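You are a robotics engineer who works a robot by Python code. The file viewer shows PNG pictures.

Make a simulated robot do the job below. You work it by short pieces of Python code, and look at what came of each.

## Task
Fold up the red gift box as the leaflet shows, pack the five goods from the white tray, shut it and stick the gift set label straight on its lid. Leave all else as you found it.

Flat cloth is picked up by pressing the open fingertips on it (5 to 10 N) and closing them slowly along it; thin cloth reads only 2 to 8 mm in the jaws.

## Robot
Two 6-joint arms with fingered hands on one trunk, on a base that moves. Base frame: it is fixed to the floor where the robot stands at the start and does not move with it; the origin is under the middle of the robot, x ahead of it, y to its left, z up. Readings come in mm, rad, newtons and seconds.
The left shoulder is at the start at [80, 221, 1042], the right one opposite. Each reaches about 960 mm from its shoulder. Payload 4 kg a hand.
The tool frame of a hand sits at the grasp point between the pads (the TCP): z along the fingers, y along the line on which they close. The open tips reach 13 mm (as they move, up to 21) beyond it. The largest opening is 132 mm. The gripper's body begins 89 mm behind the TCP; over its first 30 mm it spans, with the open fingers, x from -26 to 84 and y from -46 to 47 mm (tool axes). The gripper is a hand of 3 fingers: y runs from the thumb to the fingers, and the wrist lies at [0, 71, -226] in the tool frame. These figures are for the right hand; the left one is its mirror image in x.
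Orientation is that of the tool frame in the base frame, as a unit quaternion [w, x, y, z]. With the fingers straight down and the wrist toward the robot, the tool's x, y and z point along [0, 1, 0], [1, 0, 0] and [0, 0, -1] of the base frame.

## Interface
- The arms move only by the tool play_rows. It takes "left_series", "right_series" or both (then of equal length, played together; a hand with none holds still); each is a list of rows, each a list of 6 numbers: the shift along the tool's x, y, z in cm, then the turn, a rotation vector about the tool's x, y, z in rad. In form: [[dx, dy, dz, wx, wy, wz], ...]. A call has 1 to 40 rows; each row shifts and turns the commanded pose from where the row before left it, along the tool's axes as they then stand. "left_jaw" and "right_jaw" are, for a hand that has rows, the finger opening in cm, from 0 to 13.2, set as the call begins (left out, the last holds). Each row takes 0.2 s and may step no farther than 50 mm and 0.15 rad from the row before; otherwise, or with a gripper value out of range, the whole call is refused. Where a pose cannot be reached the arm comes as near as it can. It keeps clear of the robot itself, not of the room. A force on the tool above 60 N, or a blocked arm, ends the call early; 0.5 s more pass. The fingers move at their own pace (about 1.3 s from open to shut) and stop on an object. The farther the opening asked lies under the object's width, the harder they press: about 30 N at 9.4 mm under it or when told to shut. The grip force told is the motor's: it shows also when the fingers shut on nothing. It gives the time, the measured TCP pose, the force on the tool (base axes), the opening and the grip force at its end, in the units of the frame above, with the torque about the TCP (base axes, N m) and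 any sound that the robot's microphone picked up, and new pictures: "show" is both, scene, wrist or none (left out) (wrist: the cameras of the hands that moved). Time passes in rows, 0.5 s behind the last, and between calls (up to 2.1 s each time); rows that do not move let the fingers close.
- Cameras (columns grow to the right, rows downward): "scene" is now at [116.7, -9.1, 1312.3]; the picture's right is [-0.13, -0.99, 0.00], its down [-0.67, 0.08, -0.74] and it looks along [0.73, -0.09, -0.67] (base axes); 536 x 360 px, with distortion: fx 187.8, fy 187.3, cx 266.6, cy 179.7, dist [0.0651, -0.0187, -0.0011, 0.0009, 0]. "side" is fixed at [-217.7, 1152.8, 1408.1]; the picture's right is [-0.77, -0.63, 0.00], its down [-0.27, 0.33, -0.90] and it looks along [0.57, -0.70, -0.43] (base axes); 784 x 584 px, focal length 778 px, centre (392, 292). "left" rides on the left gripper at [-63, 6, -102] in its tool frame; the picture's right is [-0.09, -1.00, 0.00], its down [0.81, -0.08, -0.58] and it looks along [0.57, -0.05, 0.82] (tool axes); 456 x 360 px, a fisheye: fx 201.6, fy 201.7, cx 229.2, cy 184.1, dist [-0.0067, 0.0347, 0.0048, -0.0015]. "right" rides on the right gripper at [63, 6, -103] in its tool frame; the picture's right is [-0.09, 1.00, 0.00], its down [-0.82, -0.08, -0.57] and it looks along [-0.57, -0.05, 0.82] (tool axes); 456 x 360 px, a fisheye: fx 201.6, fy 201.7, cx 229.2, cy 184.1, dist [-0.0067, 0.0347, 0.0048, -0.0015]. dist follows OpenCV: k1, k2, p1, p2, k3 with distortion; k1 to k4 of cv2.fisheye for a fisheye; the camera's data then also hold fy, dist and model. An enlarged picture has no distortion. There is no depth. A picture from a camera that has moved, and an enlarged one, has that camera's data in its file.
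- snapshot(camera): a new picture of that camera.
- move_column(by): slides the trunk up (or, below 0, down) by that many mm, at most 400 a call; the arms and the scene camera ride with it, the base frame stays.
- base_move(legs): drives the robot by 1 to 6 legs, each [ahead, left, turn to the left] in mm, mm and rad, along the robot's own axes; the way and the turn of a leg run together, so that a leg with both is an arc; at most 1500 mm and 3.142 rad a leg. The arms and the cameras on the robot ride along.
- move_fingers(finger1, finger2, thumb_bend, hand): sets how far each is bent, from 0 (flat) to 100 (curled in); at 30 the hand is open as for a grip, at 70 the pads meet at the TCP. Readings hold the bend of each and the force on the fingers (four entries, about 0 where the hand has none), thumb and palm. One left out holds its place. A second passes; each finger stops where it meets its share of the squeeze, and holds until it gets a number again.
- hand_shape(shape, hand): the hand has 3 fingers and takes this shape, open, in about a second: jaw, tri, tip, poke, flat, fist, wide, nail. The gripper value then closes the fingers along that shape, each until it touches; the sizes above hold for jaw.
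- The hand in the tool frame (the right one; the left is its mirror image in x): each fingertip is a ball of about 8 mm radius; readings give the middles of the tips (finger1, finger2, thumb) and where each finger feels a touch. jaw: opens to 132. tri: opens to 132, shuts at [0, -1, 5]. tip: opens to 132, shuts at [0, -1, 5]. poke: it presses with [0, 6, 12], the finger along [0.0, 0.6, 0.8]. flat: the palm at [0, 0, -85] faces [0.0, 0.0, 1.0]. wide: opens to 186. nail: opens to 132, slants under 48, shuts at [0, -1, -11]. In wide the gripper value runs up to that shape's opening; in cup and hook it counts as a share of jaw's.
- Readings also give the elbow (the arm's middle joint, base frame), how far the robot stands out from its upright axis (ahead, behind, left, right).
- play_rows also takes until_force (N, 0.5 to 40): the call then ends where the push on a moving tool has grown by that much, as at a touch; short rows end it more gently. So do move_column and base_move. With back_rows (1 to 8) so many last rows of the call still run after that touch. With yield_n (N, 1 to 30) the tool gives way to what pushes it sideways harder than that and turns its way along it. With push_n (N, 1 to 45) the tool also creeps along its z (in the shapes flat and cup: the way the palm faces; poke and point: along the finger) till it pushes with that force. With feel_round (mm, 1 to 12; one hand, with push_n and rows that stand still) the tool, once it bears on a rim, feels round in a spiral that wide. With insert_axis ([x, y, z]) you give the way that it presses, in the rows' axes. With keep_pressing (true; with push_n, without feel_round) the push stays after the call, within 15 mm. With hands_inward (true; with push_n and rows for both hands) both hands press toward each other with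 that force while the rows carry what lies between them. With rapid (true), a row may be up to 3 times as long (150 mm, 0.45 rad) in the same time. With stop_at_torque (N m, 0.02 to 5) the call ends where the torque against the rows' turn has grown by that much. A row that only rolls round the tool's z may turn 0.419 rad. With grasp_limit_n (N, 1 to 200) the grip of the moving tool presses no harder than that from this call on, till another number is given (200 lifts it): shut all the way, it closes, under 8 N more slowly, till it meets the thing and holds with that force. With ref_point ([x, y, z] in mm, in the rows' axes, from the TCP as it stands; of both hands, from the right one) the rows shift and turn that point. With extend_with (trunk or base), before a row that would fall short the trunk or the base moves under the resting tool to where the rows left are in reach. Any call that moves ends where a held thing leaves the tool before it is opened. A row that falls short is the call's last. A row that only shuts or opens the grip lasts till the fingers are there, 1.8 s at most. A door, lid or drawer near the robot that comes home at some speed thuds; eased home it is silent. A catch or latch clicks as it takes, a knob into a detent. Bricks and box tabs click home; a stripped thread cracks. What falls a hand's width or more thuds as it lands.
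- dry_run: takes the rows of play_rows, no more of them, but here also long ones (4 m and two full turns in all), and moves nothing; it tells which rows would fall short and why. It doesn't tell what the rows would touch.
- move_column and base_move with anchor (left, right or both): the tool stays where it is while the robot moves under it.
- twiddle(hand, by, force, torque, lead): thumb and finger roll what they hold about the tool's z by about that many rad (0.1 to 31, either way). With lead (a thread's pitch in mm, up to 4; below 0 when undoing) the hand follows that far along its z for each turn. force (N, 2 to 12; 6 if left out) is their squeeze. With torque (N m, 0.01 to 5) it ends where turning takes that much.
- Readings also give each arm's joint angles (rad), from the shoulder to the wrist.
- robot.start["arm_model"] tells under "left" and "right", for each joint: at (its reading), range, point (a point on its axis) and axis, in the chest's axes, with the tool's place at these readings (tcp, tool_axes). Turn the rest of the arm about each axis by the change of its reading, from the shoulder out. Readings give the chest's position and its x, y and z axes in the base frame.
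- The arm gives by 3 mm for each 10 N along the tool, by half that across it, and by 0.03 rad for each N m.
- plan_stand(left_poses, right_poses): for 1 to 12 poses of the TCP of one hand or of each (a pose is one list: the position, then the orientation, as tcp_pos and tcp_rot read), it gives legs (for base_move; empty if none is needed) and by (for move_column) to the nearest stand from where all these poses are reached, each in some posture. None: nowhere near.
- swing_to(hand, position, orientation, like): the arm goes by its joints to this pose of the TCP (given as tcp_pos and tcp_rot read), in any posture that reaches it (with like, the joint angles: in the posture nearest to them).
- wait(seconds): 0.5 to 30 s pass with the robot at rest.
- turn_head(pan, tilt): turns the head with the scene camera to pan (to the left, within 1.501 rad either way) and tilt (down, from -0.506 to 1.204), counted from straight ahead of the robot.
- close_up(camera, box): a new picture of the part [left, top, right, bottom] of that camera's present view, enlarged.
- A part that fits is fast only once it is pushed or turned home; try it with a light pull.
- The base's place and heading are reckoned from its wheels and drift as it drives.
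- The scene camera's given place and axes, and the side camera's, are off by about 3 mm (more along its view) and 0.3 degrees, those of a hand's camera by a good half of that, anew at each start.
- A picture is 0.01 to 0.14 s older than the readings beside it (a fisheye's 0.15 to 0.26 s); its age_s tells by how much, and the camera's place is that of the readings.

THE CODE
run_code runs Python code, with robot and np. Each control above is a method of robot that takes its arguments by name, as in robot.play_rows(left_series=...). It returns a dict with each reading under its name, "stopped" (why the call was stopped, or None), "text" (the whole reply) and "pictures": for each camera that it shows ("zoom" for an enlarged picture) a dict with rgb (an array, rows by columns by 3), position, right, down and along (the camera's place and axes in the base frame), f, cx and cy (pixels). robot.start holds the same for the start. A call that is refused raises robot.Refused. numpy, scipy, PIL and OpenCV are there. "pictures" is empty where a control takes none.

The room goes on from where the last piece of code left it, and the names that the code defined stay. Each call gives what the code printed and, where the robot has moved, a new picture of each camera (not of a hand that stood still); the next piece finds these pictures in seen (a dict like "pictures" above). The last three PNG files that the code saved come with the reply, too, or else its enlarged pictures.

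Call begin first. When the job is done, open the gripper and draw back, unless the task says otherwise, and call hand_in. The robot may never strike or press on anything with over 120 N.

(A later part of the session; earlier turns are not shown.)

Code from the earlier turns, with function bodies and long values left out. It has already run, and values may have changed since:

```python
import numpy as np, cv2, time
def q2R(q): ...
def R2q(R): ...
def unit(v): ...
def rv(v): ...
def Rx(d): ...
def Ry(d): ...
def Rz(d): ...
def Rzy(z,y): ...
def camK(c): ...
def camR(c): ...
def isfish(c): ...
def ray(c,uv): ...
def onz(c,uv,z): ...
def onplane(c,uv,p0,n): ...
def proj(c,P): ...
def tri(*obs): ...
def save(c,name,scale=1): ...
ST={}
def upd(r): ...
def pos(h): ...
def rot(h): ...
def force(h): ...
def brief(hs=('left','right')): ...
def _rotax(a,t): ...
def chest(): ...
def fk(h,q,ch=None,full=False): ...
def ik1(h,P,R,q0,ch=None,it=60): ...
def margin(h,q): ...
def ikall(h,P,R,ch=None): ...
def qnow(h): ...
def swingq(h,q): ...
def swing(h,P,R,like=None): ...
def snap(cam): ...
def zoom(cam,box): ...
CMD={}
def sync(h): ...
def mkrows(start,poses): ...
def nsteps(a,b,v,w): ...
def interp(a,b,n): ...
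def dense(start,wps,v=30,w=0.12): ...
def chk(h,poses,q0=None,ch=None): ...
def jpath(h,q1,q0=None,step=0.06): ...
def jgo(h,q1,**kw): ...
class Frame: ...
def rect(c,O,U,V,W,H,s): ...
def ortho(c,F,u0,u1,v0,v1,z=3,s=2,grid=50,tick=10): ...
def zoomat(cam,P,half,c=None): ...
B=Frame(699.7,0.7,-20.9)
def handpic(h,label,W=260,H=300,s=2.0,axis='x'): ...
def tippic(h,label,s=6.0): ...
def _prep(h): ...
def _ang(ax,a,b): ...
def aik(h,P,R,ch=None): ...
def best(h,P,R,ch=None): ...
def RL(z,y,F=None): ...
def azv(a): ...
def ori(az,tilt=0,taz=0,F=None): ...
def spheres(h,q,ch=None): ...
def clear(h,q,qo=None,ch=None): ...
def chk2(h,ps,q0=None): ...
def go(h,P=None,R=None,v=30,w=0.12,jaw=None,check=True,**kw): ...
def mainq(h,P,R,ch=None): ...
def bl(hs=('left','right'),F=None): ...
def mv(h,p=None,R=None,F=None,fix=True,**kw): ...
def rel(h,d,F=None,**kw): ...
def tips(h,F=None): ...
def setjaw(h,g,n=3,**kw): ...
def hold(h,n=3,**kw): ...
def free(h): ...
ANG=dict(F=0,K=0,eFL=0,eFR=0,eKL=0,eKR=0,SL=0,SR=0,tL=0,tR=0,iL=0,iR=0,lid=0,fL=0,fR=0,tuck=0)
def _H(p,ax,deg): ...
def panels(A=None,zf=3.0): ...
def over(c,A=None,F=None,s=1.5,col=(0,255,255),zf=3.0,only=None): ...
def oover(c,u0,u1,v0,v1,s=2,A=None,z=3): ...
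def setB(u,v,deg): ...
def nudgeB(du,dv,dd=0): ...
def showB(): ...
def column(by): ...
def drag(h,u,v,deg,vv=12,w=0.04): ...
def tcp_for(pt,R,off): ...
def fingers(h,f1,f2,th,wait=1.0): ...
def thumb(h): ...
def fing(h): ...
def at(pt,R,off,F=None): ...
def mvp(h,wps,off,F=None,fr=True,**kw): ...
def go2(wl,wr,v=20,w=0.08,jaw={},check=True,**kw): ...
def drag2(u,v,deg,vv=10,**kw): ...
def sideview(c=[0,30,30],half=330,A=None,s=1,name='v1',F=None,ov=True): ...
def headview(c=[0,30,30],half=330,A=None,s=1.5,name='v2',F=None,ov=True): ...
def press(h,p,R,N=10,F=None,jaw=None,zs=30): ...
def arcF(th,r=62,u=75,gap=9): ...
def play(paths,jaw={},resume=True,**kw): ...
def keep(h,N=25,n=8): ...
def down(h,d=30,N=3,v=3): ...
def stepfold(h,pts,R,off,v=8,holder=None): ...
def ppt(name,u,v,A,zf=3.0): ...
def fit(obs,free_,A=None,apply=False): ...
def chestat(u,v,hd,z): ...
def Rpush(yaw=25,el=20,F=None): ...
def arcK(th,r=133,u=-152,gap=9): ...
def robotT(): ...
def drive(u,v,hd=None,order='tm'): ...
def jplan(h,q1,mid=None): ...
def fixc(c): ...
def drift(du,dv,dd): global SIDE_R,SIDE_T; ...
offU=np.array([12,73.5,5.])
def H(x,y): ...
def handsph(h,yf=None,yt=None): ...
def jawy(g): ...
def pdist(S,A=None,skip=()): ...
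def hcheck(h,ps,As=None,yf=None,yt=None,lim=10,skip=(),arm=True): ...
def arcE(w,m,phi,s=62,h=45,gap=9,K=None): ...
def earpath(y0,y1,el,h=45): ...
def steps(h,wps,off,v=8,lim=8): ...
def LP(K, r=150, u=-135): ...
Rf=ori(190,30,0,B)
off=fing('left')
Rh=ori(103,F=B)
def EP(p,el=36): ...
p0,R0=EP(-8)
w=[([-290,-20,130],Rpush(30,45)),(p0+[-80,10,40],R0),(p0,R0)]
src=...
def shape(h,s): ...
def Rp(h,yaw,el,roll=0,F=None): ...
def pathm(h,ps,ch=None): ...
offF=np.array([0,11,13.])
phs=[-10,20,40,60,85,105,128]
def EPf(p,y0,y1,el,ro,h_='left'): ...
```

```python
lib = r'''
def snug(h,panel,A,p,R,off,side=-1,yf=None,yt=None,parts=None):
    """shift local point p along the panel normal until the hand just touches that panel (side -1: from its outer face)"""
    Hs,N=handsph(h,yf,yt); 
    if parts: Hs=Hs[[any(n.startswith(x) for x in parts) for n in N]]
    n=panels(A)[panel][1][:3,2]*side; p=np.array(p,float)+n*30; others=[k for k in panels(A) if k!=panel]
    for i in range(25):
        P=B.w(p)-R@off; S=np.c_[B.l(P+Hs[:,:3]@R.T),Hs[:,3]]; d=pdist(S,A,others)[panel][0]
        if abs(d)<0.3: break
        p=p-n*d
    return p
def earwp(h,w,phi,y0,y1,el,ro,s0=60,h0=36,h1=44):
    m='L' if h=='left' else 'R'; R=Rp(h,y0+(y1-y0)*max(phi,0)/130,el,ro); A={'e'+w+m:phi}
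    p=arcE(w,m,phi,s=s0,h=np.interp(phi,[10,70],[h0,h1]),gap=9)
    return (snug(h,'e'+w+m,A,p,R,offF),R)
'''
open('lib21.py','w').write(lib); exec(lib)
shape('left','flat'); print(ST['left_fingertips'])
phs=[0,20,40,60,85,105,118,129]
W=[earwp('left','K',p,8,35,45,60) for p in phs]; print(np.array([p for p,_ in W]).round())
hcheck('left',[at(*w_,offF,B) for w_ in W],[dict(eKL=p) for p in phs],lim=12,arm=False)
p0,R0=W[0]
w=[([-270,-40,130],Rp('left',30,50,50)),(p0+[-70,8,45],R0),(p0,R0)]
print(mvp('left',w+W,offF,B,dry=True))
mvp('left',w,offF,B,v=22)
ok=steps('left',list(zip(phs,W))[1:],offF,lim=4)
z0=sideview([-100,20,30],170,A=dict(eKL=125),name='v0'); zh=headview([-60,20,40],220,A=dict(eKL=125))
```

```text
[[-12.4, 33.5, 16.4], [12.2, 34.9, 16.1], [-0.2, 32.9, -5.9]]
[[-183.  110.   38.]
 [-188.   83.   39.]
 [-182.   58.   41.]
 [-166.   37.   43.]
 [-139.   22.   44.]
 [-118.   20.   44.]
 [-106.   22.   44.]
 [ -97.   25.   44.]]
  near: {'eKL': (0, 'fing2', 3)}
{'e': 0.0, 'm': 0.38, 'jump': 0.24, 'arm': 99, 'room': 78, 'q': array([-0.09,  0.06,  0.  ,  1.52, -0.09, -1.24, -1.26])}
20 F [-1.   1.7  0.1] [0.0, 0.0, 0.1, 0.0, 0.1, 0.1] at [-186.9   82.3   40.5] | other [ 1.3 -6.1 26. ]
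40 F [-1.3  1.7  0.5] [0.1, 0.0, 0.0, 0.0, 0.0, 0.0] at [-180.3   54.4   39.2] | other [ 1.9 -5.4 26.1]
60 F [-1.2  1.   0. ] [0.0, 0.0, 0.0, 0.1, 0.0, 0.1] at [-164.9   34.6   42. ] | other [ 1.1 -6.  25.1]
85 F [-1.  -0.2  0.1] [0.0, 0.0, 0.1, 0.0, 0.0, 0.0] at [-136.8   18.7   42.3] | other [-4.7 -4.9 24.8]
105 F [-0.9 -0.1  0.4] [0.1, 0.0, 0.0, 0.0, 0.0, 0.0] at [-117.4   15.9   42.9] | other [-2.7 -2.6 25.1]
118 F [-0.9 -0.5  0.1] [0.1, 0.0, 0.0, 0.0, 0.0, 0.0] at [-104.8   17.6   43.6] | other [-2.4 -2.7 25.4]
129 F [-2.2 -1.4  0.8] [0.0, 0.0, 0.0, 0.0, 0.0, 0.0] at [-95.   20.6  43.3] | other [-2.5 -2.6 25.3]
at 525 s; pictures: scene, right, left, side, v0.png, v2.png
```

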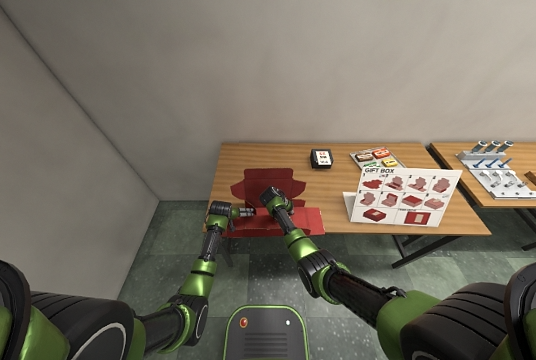

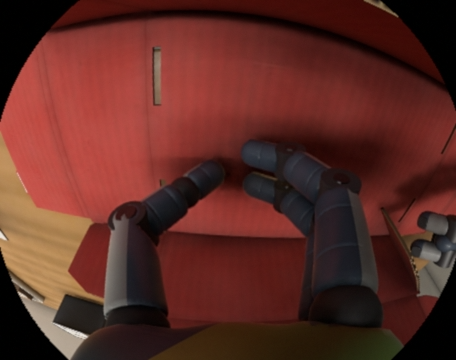

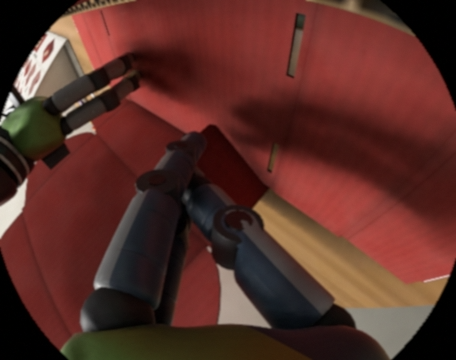

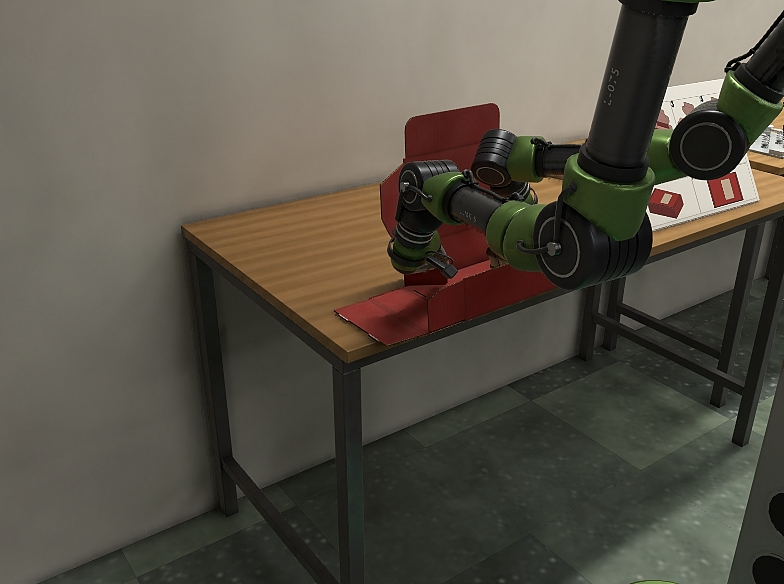

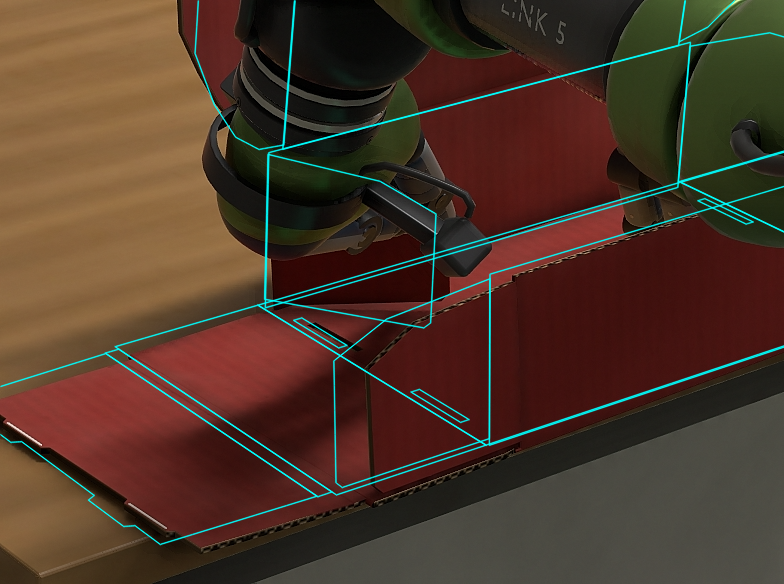

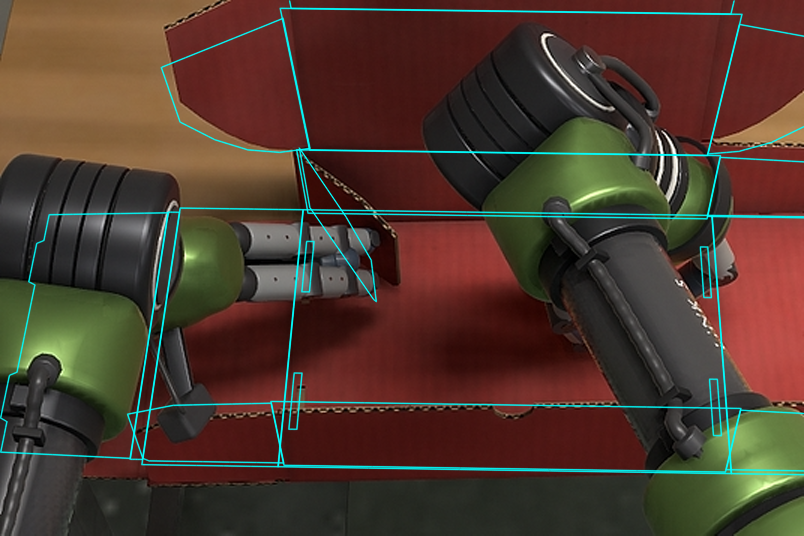

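```python
print(ST['left_fingertips'],ST['left_bend'])
mvp('left',[W[5],([-170,10,60],None),([-270,0,130],None)],offF,B,fr=False,v=14)
z=sideview([-30,20,60],260,A=dict(eKL=100)); zh=headview([0,20,40],330,A=dict(eKL=100))
```

```text
[[-11.5, 24.2, 15.8], [12.2, 27.9, 16.7], [0.3, 28.5, -2.5]] [56.0, 52.0, 0.0]
at 528 s; pictures: scene, left, side, v1.png, v2.png
```

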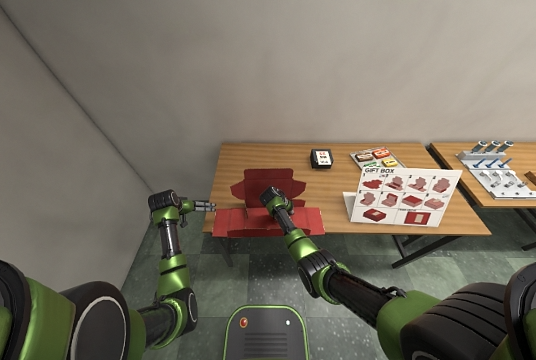

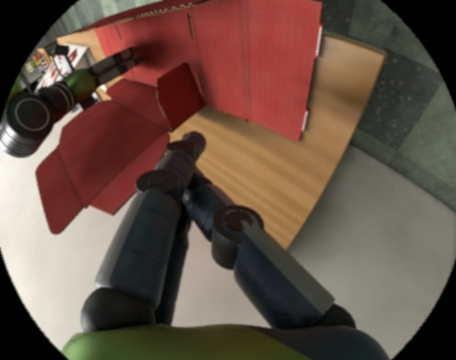

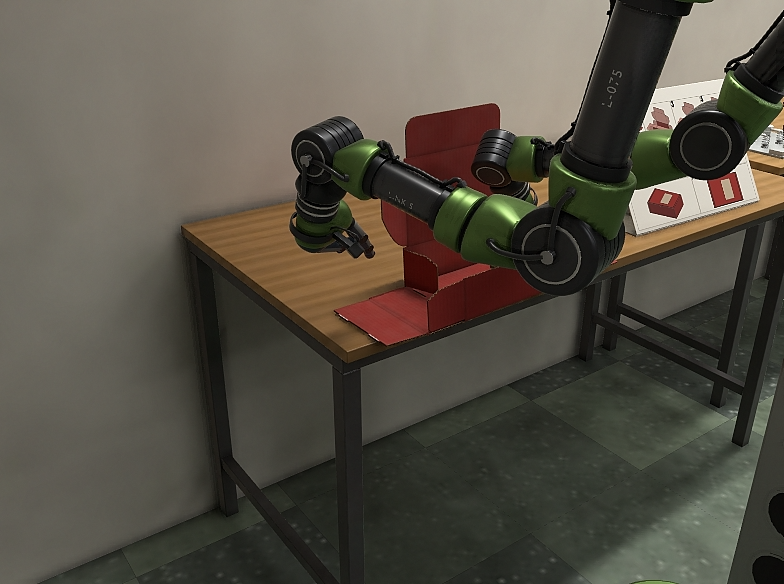

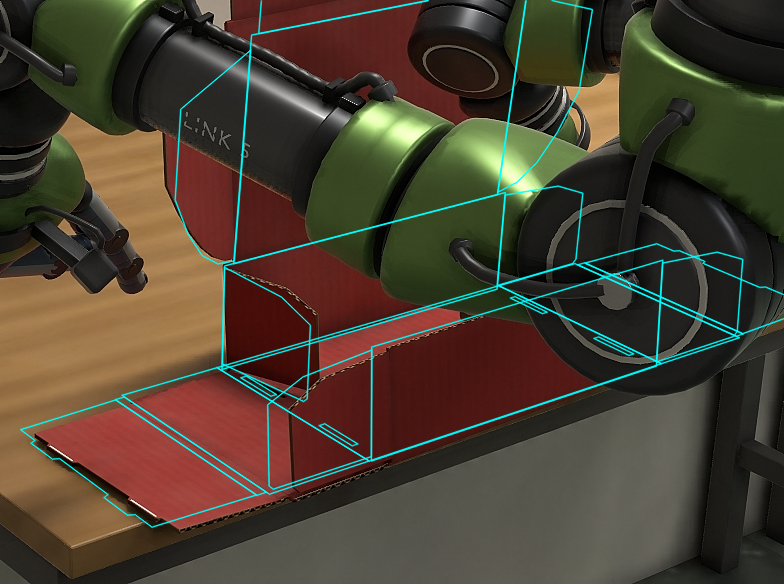

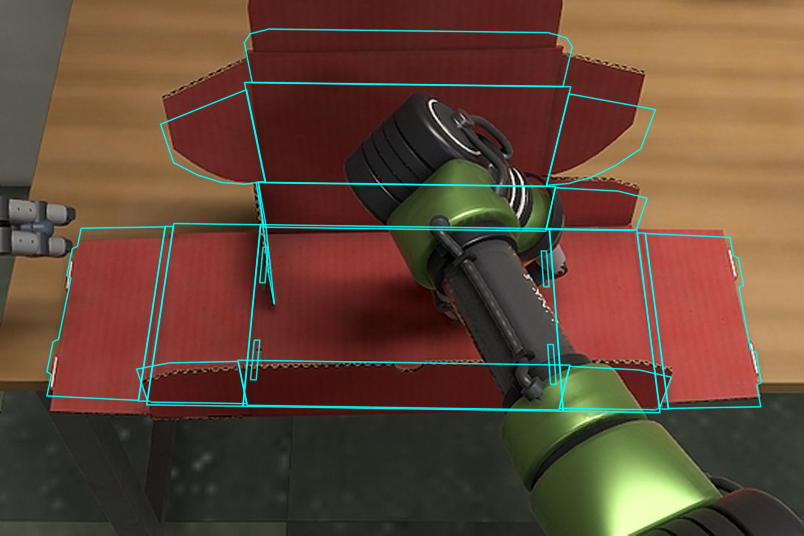

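```python
o=[(z,(35,436),'iL',(-282,76)),(z,(180,526),'iL',(-282,-76)),(z,(226,366),'base',(-123,82)),(z,(318,314),'eKL',(-201,141,1.5)),(z,(294,402),'eFL',(-201,-141,1.5)),(z,(226,22),'lid',(-115.5,318,3)),
 (zh,H(77,241),'iL',(-282,76)),(zh,H(51,411),'iL',(-282,-76)),(zh,H(722,230),'iR',(282,76)),(zh,H(162,98),'fL',(-181,287,1.5)),(zh,H(644,71),'fR',(181,287,1.5)),(zh,H(639,188),'eKR',(201,141,1.5)),(zh,H(268,262),'eKL',(-201,141,1.5))][:-1]
fit(o,['du','dv','dd','K','lid','eKL','F'],dict(K=84,eKL=105),apply=True); showB(); print(ANG)
print(ST['left_fingertips'],ST['left_bend'])
```

```text
{'du': 2.7, 'dv': -2.3, 'dd': 2.4, 'K': 87.1, 'lid': -1.1, 'eKL': 103.6, 'F': 91.4} res mm [-2.5  1.1 -3.6  4.4 -0.1  2.9  0.3  0.7 -2.5  4.7 -0.8  1.2  0.4  1.  -0.2  1.6  4.4 -2.5 -0.1  0.3  2.5 -0.5  4.  -2.3]
B in T [328.7  53.6   0. ] 1.4
{'F': 91.4, 'K': 87.1, 'eFL': 0, 'eFR': 0, 'eKL': 103.6, 'eKR': 0, 'SL': 0, 'SR': 0, 'tL': 0, 'tR': 0, 'iL': 0, 'iR': 0, 'lid': -1.1, 'fL': 15.6, 'fR': 0, 'tuck': 0}
[[-11.5, 24.2, 15.8], [11.8, 29.0, 17.0], [0.3, 28.5, -2.5]] [56.0, 52.0, 0.0]
at 528 s; pictures: none, as the robot has not moved
```

```python
src=open('lib20.py').read().replace("[(32,-86,11),(30,-38,10),(21,-4,8.5),(11,13,8)]","[(32,-86,11),(38,-37,10),(32,-4,8.5),(27,16,8)]").replace("[(-28,-86,11),(-8,-44,10),(7,-15,8.5),(19,4,8)]","[(-28,-86,11),(-2,-46,10),(16,-19,8.5),(28,-2.5,8)]")
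open('lib20.py','w').write(src); exec(src); FLAT['left']=True; offF=np.array([0,27,16.])
sync('right'); rel('right',[0,0,15]); mv('right',[45,-14,32],ori(120,F=B),F=B,jaw=40); down('right',22,4); keep('right',28)
phs=[-10,15,40,60,85,105,118,127]
for y0,y1,el,ro in[(35,5,52,60),(35,5,55,80),(30,10,50,40),(30,0,60,60)]:
    W=[earwp('left','F',p,y0,y1,el,ro,s0=54) for p in phs]; ps=[at(*w_,offF,B) for w_ in W]; m,Q=pathm('left',ps); print(y0,y1,el,ro,m)
    hcheck('left',ps,[dict(eFL=p) for p in phs],lim=12,arm=False)
print(np.array([p for p,_ in W]).round())
```

```text
stopped: stopped in row 7 (right hand): the force on the tool changed by as much as was asked; the commanded pose now l
right p [ 44.5 -16.1  16. ] cmd [ 44.5 -16.1  16. ] z [-0.01 -0.   -1.  ] y [-0.87 -0.5   0.01] F [-0.3 -5.3 22.9] gap 37.3 gf 1.1 ff [10.0, 9.9, 0.0, 0.0, 8.0, 0.0] m 0.53
35 5 52 60 0.68
  near: {'eFL': (0, 'fingtip', 2)}
35 5 55 80 0.43
  near: {'eFL': (0, 'fingtip', 4)}
30 10 50 40 0.7
  near: {'eFL': (0, 'fingtip', 3)}
30 0 60 60 0.59
  near: {'eFL': (0, 'fingtip', 2)}
[[-173. -111.   38.]
 [-181.  -87.   38.]
 [-177.  -61.   41.]
 [-165.  -43.   43.]
 [-141.  -28.   44.]
 [-119.  -26.   44.]
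 [-107.  -28.   44.]
 [-100.  -31.   44.]]
at 535 s; pictures: scene, right, side
```

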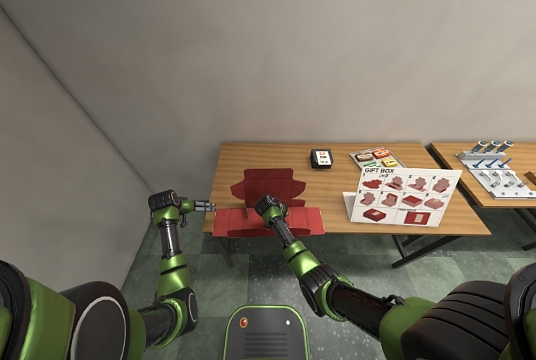

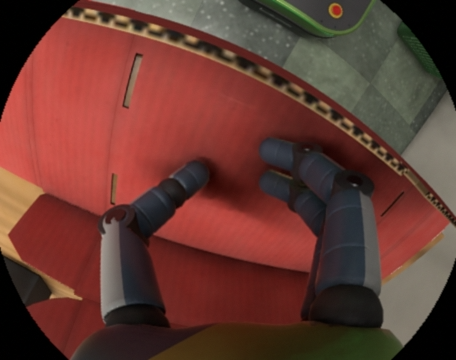

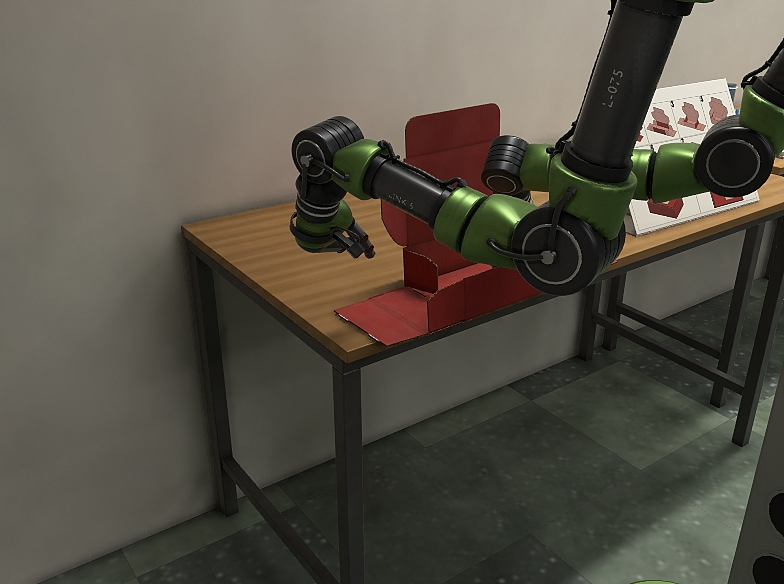

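```python
W=[earwp('left','F',p,35,5,52,60,s0=55) for p in phs]; p0,R0=W[0]
w=[([-220,-130,130],R0),(p0+[0,-6,40],R0),(p0,R0)]
print(mvp('left',w+W,offF,B,dry=True))
mvp('left',w,offF,B,v=22)
ok=steps('left',list(zip(phs,W))[1:],offF,lim=4)
zh0=headview([-60,0,40],220,A=dict(eFL=127),name='v0')
if ok: mvp('left',[W[5],([-170,-25,60],None),([-270,-20,130],None)],offF,B,fr=False,v=14)
z=sideview([-80,0,40],200,A=dict(eFL=96)); zh=headview([-60,0,40],220,A=dict(eFL=96))
```

```text
{'e': 0.0, 'm': 0.39, 'jump': 0.1, 'arm': 93, 'room': 89, 'q': array([-0.04,  0.06,  0.  ,  1.55, -0.02, -1.29, -1.81])}
15 F [-0.5 -1.  -0.5] [0.0, 0.0, 0.0, 0.0, 0.0, 0.1] at [-178.4  -88.8   37.6] | other [-2.3 -5.3 27.2]
40 F [-0.2 -6.8  3.2] [0.0, 12.9, 0.0, 0.0, 0.0, 0.0] at [-175.9  -63.    40.7] | other [-1.2  2.4 27.8]
force limit
at 544 s; pictures: scene, left, side, v0.png, v1.png, v2.png
```

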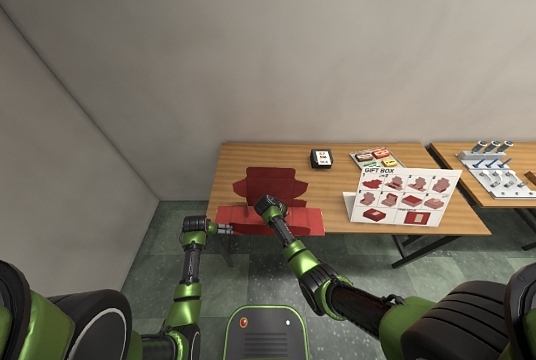

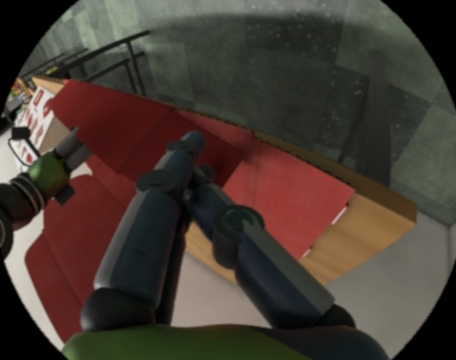

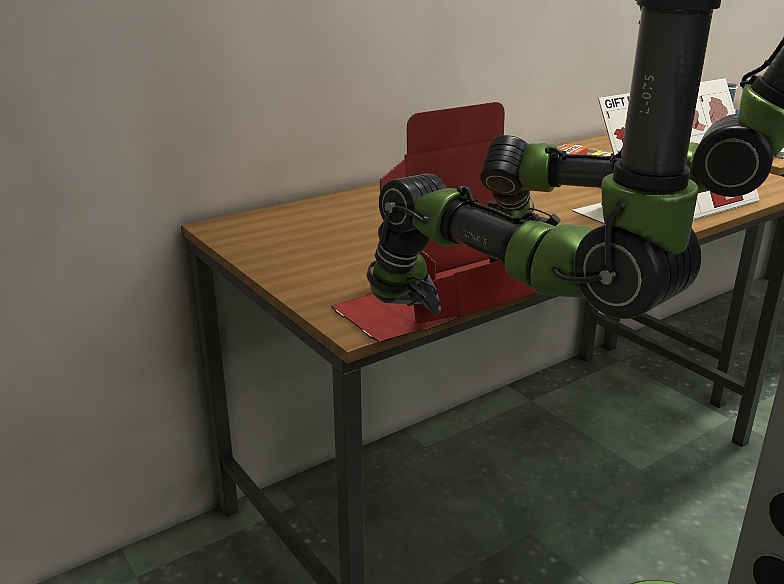

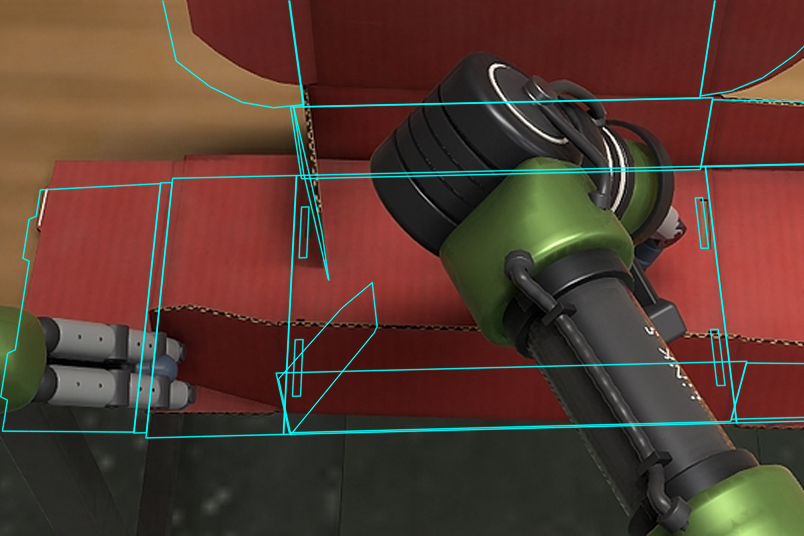

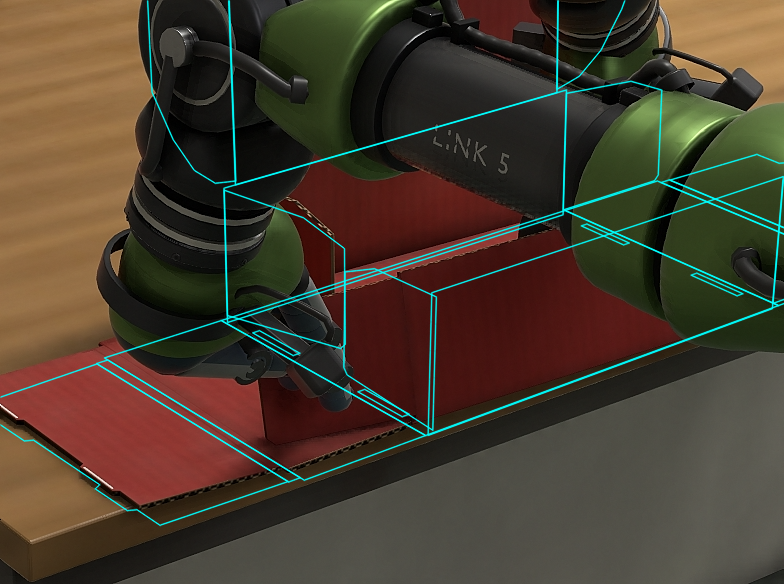

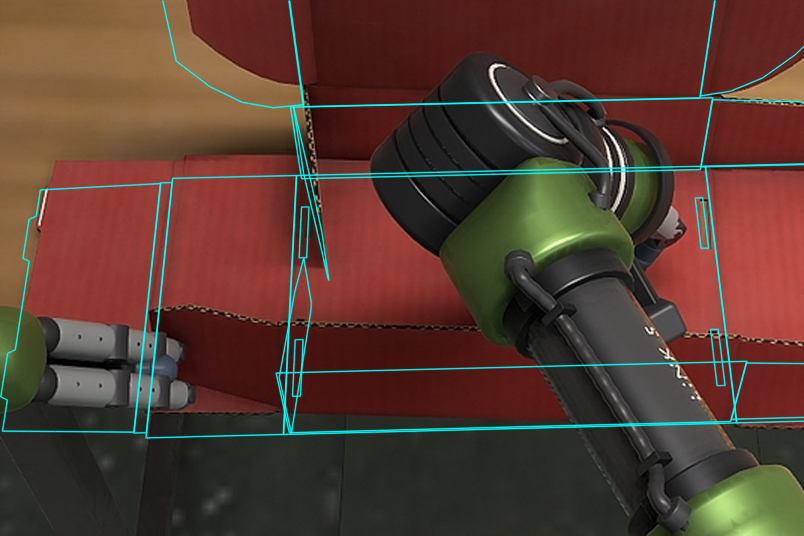

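```python
mvp('left',[W[1],W[0],([-250,-140,130],None)],offF,B,fr=False,v=12)
z=sideview([-60,0,50],240,A=dict(eFL=10)); zh=headview([0,10,40],320,A=dict(eFL=10))
```

```text
at 548 s; pictures: scene, left, side, v1.png, v2.png
```

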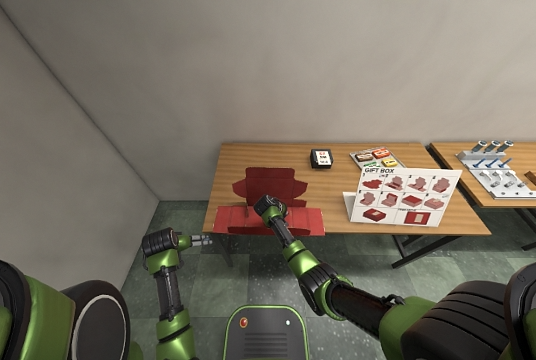

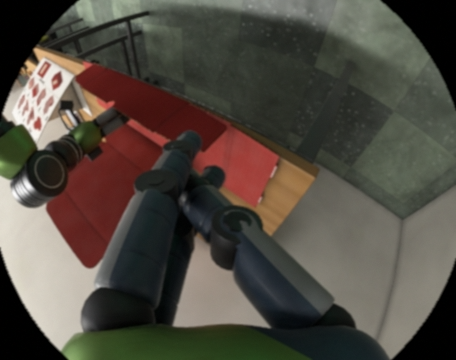

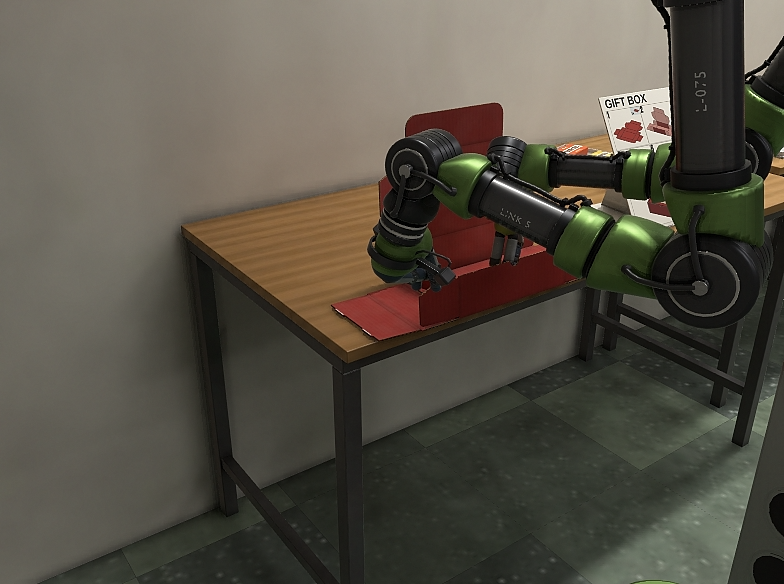

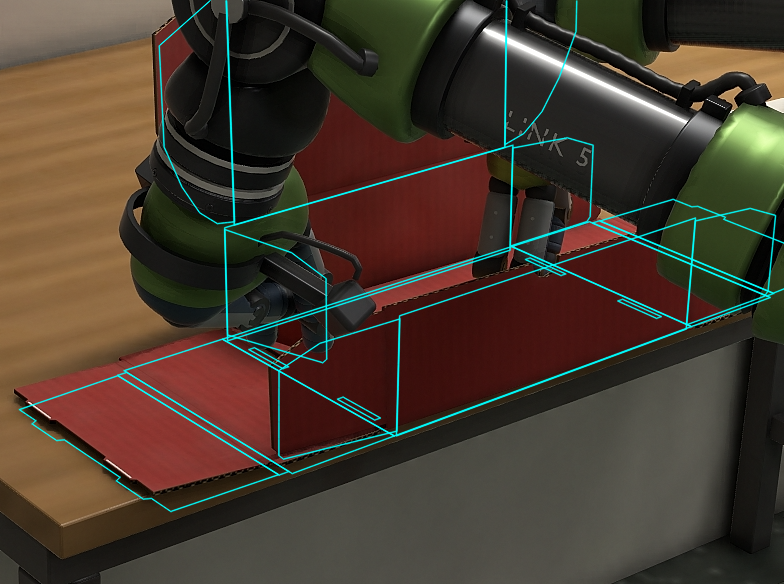

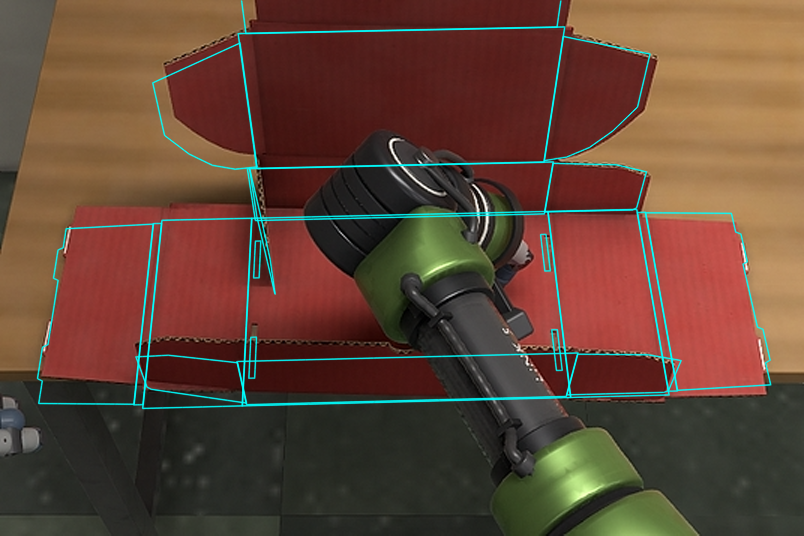

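```python
o=[(z,(15,391),'iL',(-282,76)),(z,(155,488),'iL',(-282,-76)),(z,(272,363),'eFL',(-201,-141,1.5)),(z,(380,307),'F',(-123,-158,1.5)),(z,(154,35),'fL',(-181,287,1.5)),
 (zh,H(76,207),'iL',(-282,76)),(zh,H(41,377),'iL',(-282,-76)),(zh,H(731,221),'iR',(282,76)),(zh,H(765,394),'iR',(282,-76)),(zh,H(164,66),'fL',(-181,287,1.5)),(zh,H(656,60),'fR',(181,287,1.5)),(zh,H(649,175),'eKR',(201,141,1.5)),(zh,H(675,365),'eFR',(201,-141,1.5)),(zh,H(135,344),'eFL',(-201,-141,1.5))]
fit(o,['du','dv','dd','K','lid','eFL','F','SL'],apply=True); showB()
Rq=Rp('left',0,50,70)
P=lambda F_: snug('left','eFL',dict(F=F_,eFL=0),ppt('eFL',-138,-132,dict(F=F_,eFL=0),14),Rq,offF,side=1)
w=[([-200,-40,120],Rq),(P(108)+[0,8,0],Rq),(P(90),Rq),(P(79),Rq)]; print(np.array([p for p,_ in w]))
hcheck('left',[at(*w_,offF,B) for w_ in w[:2]],lim=12,arm=False); print(mvp('left',w,offF,B,dry=True))
mvp('left',w[:2],offF,B,v=20); steps('left',list(zip((90,79),w[2:])),offF,lim=5)
mvp('left',[w[1],w[0],([-250,-140,130],Rp('left',35,52,60))],offF,B,fr=False,v=20)
z=sideview([-60,0,50],240,A=dict(F=84))
```

```text
{'du': 1.5, 'dv': 5.1, 'dd': -2.5, 'K': 88.3, 'lid': -2.4, 'eFL': 5.4, 'F': 93.9, 'SL': 1.9} res mm [-2.9 -1.5 -3.1  1.6 -3.8  1.7  1.3  1.1 -1.   2.1 -2.3  0.1 -2.2  1.3  6.2 -0.6  3.8 -0.5 -2.7  1.5  1.2 -2.4  3.1  0.   2.6 -1.2 -1.3  1.1]
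B in T [330.   58.8   0. ] -1.1
[[-200.     -40.     120.   ]
 [-138.     -27.192   38.864]
 [-138.     -58.157   51.5  ]
 [-138.     -70.855   54.602]]
  near: {}
{'e': 0.0, 'm': 0.4, 'jump': 0.11, 'arm': 137, 'room': 79, 'q': array([ 0.08,  0.04,  0.  ,  1.6 ,  0.05, -1.42, -1.94])}
90 F [-0.2  0.3  0.1] [0.1, 0.0, 0.1, 0.0, 0.0, 0.1] at [-138.8  -60.3   49.3] | other [-1.2 -0.  26.9]
79 F [0.2 2.  0.1] [0.0, 0.1, 0.1, 0.0, 0.1, 0.0] at [-139.8  -71.4   52.1] | other [-0.3  0.  27.5]
at 559 s; pictures: scene, left, side, v1.png
```

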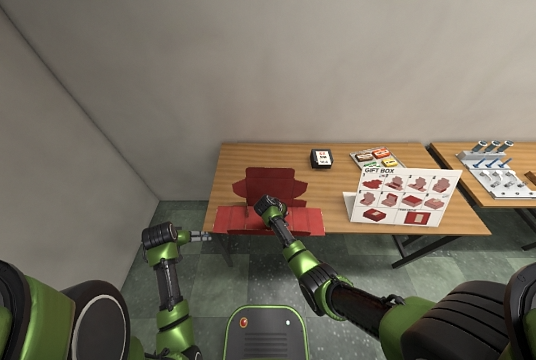

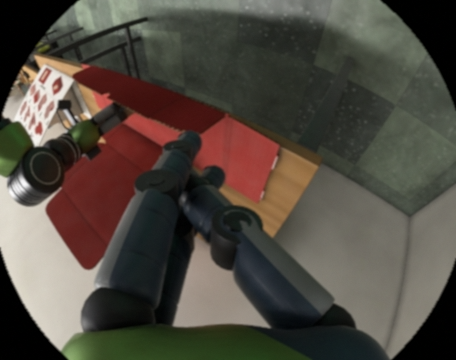

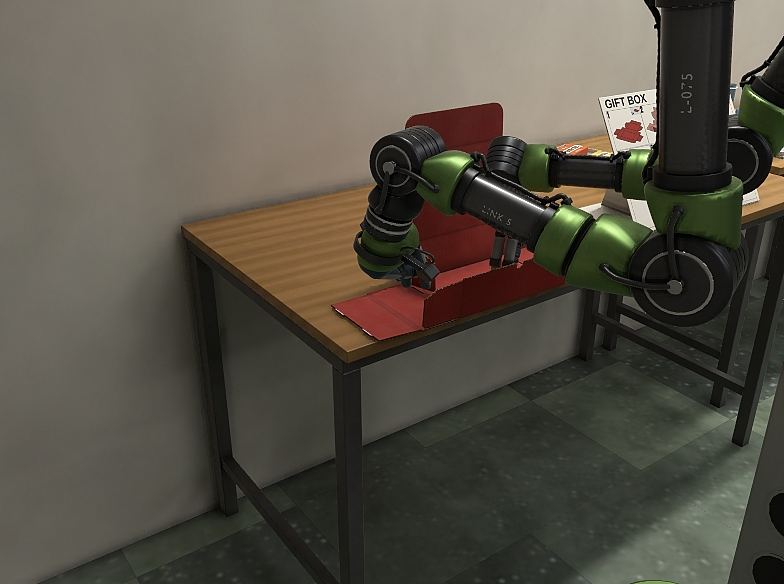

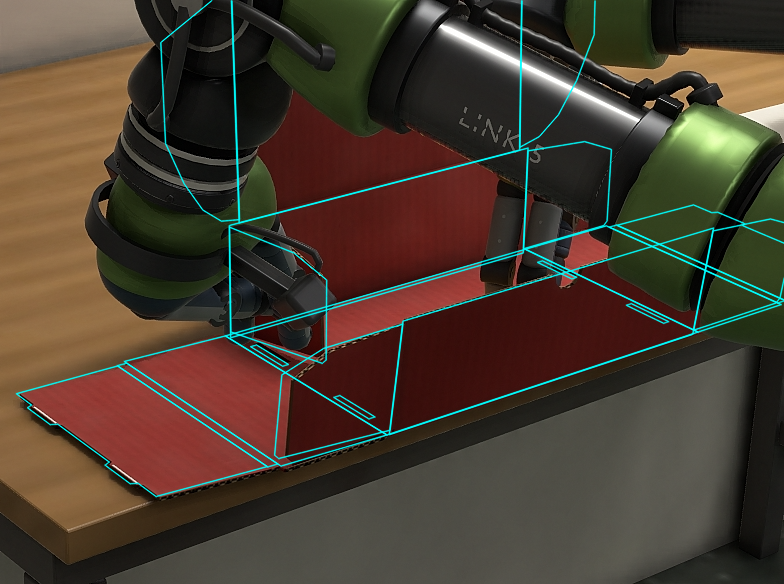

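```python
ANG.update(F=86,eFL=3)
phs=[-10,15,30,45,65,85,105,118,127]
W=[earwp('left','F',p,35,5,52,70,s0=60,h0=17,h1=30) for p in phs]; p0,R0=W[0]; print(np.array([p for p,_ in W]).round())
hcheck('left',[at(*w_,offF,B) for w_ in W],[dict(eFL=p) for p in phs],lim=12,arm=False)
mvp('left',[(p0+[0,-10,60],R0),(p0,R0)],offF,B,v=22)
ok=steps('left',list(zip(phs,W))[1:],offF,lim=3.5)
zh0=headview([-60,0,40],220,A=dict(eFL=127),name='v0')
if ok: mvp('left',[W[6],([-170,-25,50],None),([-270,-20,130],None)],offF,B,fr=False,v=14)
z=sideview([-80,0,40],200,A=dict(eFL=96)); zh=headview([-60,0,40],220,A=dict(eFL=96))
```

```text
[[-178. -114.   16.]
 [-186.  -87.   19.]
 [-184.  -69.   24.]
 [-177.  -53.   28.]
 [-161.  -36.   34.]
 [-139.  -25.   36.]
 [-119.  -23.   36.]
 [-107.  -25.   36.]
 [ -99.  -27.   35.]]
  near: {'eFL': (0, 'fingtip', 6), 'eKL': (11, 'fingtip', 7), 'SL': (8, 'fingtip', 2)}
15 F [-0.3 -0.1  0. ] [0.1, 0.0, 0.1, 0.0, 0.0, 0.1] at [-187.2  -87.4   17.1] | other [ 0.4  0.7 28.9]
30 F [-0.5 -0.5 -0.2] [0.0, 0.1, 0.0, 0.0, 0.0, 0.0] at [-186.7  -70.    21.9] | other [ 0.5 -0.3 29.3]
45 F [-3.   0.9 -1. ] [0.0, 4.3, 0.0, 0.0, 0.0, 0.1] at [-178.6  -55.1   27.1] | other [ 0.3 -1.2 29.7]
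65 F [-0.7 -0.4 -0.3] [0.0, 0.0, 0.1, 0.0, 0.0, 0.1] at [-159.6  -36.8   32.2] | other [ 0.1  0.1 28.4]
85 F [-1.1 -0.3 -0.6] [0.0, 0.0, 0.0, 0.0, 0.0, 0.1] at [-138.3  -26.6   33.6] | other [-0.1 -1.1 30.4]
105 F [-1.5 -0.1 -0.4] [0.0, 0.1, 0.0, 0.0, 0.1, 0.1] at [-118.3  -26.    32.7] | other [ 0.1 -1.  29.9]
118 F [-1.2  0.3 -0.4] [0.0, 0.1, 0.0, 0.1, 0.0, 0.0] at [-106.1  -27.2   34.6] | other [-0.3 -0.9 29.8]
127 F [-1.1  0.2 -0.3] [0.0, 0.0, 0.0, 0.0, 0.1, 0.0] at [-97.7 -30.2  33.5] | other [ 0.4 -0.8 29.6]
at 581 s; pictures: scene, left, side, v0.png, v1.png, v2.png
```

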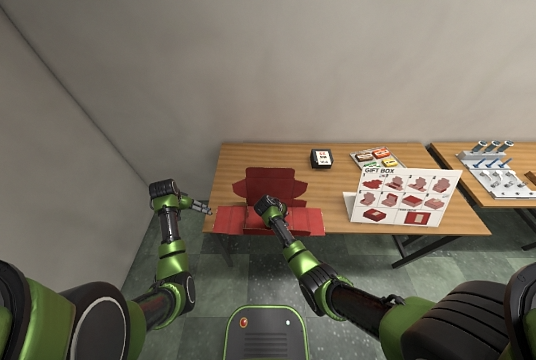

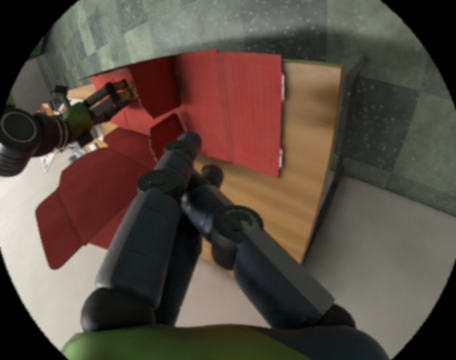

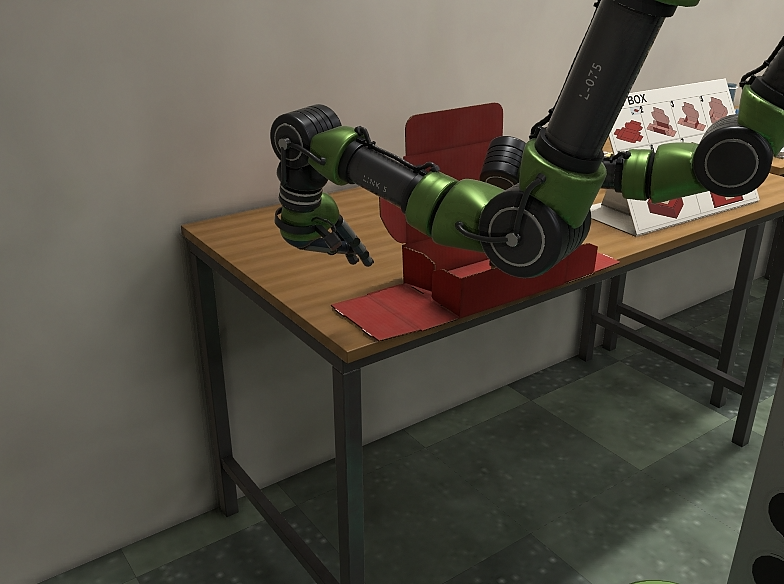

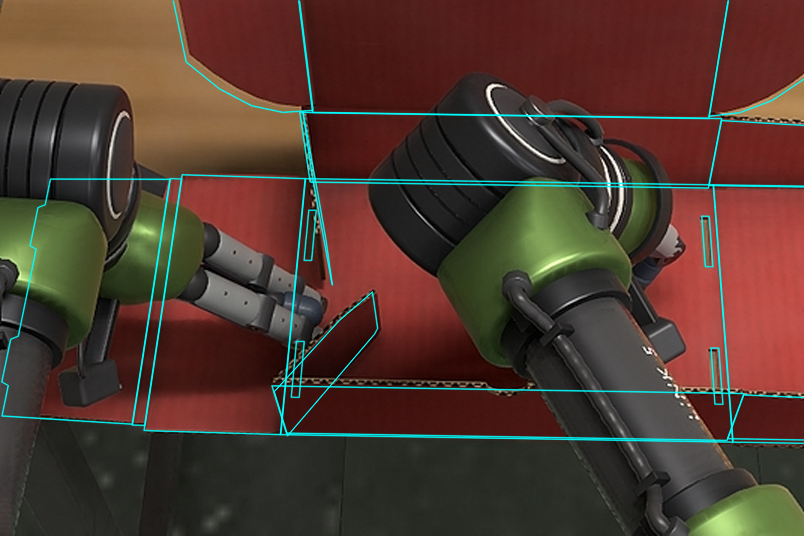

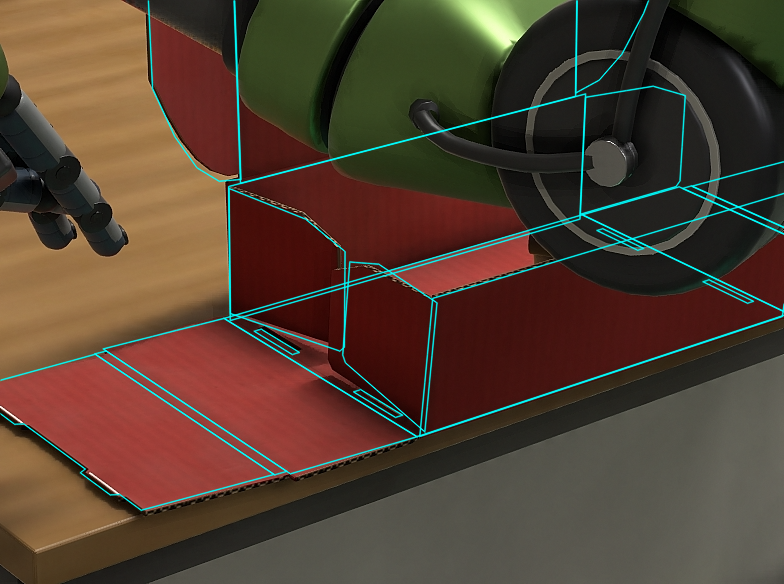

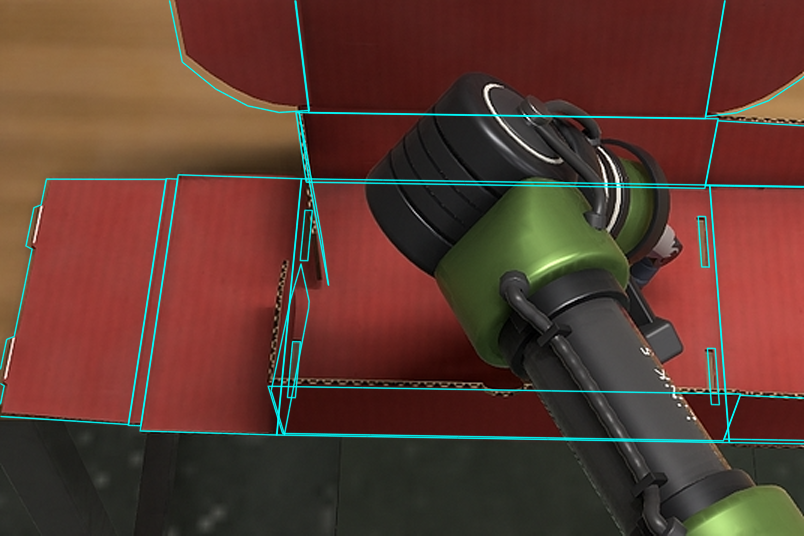

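```python
W2=[earwp('left','F',p,35,5,52,70,s0=56,h0=17,h1=30) for p in(80,110,125,135)]
mvp('left',[([-170,-25,50],W2[0][1])]+W2,offF,B,v=12); hold('left',3)
mvp('left',[W2[1],([-170,-25,50],None),([-240,-30,150],None)],offF,B,fr=False,v=16)
ANG.update(eFL=97,eKL=101,F=88)
sync('right'); rel('right',[0,0,110]); mv('right',[250,-60,170],ori(140),F=B); shape('right','flat')
shape('left','jaw')
Rh=ori(252,F=B)
mv('left',[-10,-12,140],Rh,F=B,jaw=110)
hcheck('left',[(B.w([-10,-12,z_]),Rh) for z_ in(140,80,16)],lim=20)
mv('left',[-10,-12,34],F=B); down('left',24,4); keep('left',28)
print(ST['right_fingertips'])
zh=headview([0,10,40],320)
```

```text
near: {'base': (0, 'fingtip', 2), 'table': (3, 'fingtip', 2)}
stopped: stopped in row 8 (left hand): the force on the tool changed by as much as was asked; the commanded pose now li
left p [ -8.9 -14.3  14.9] cmd [ -8.9 -14.3  14.9] z [ 0.01 -0.   -1.  ] y [ 0.95 -0.31  0.01] F [-3.1 -4.6 22.6] gap 110.5 gf 0.0 ff [8.7, 8.1, 0.1, 0.0, 10.4, 0.0] m 0.39
[[11.8, 24.9, 16.0], [-12.5, 25.8, 15.8], [-0.2, 23.8, 0.8]]
at 603 s; pictures: scene, right, left, side, v2.png
```

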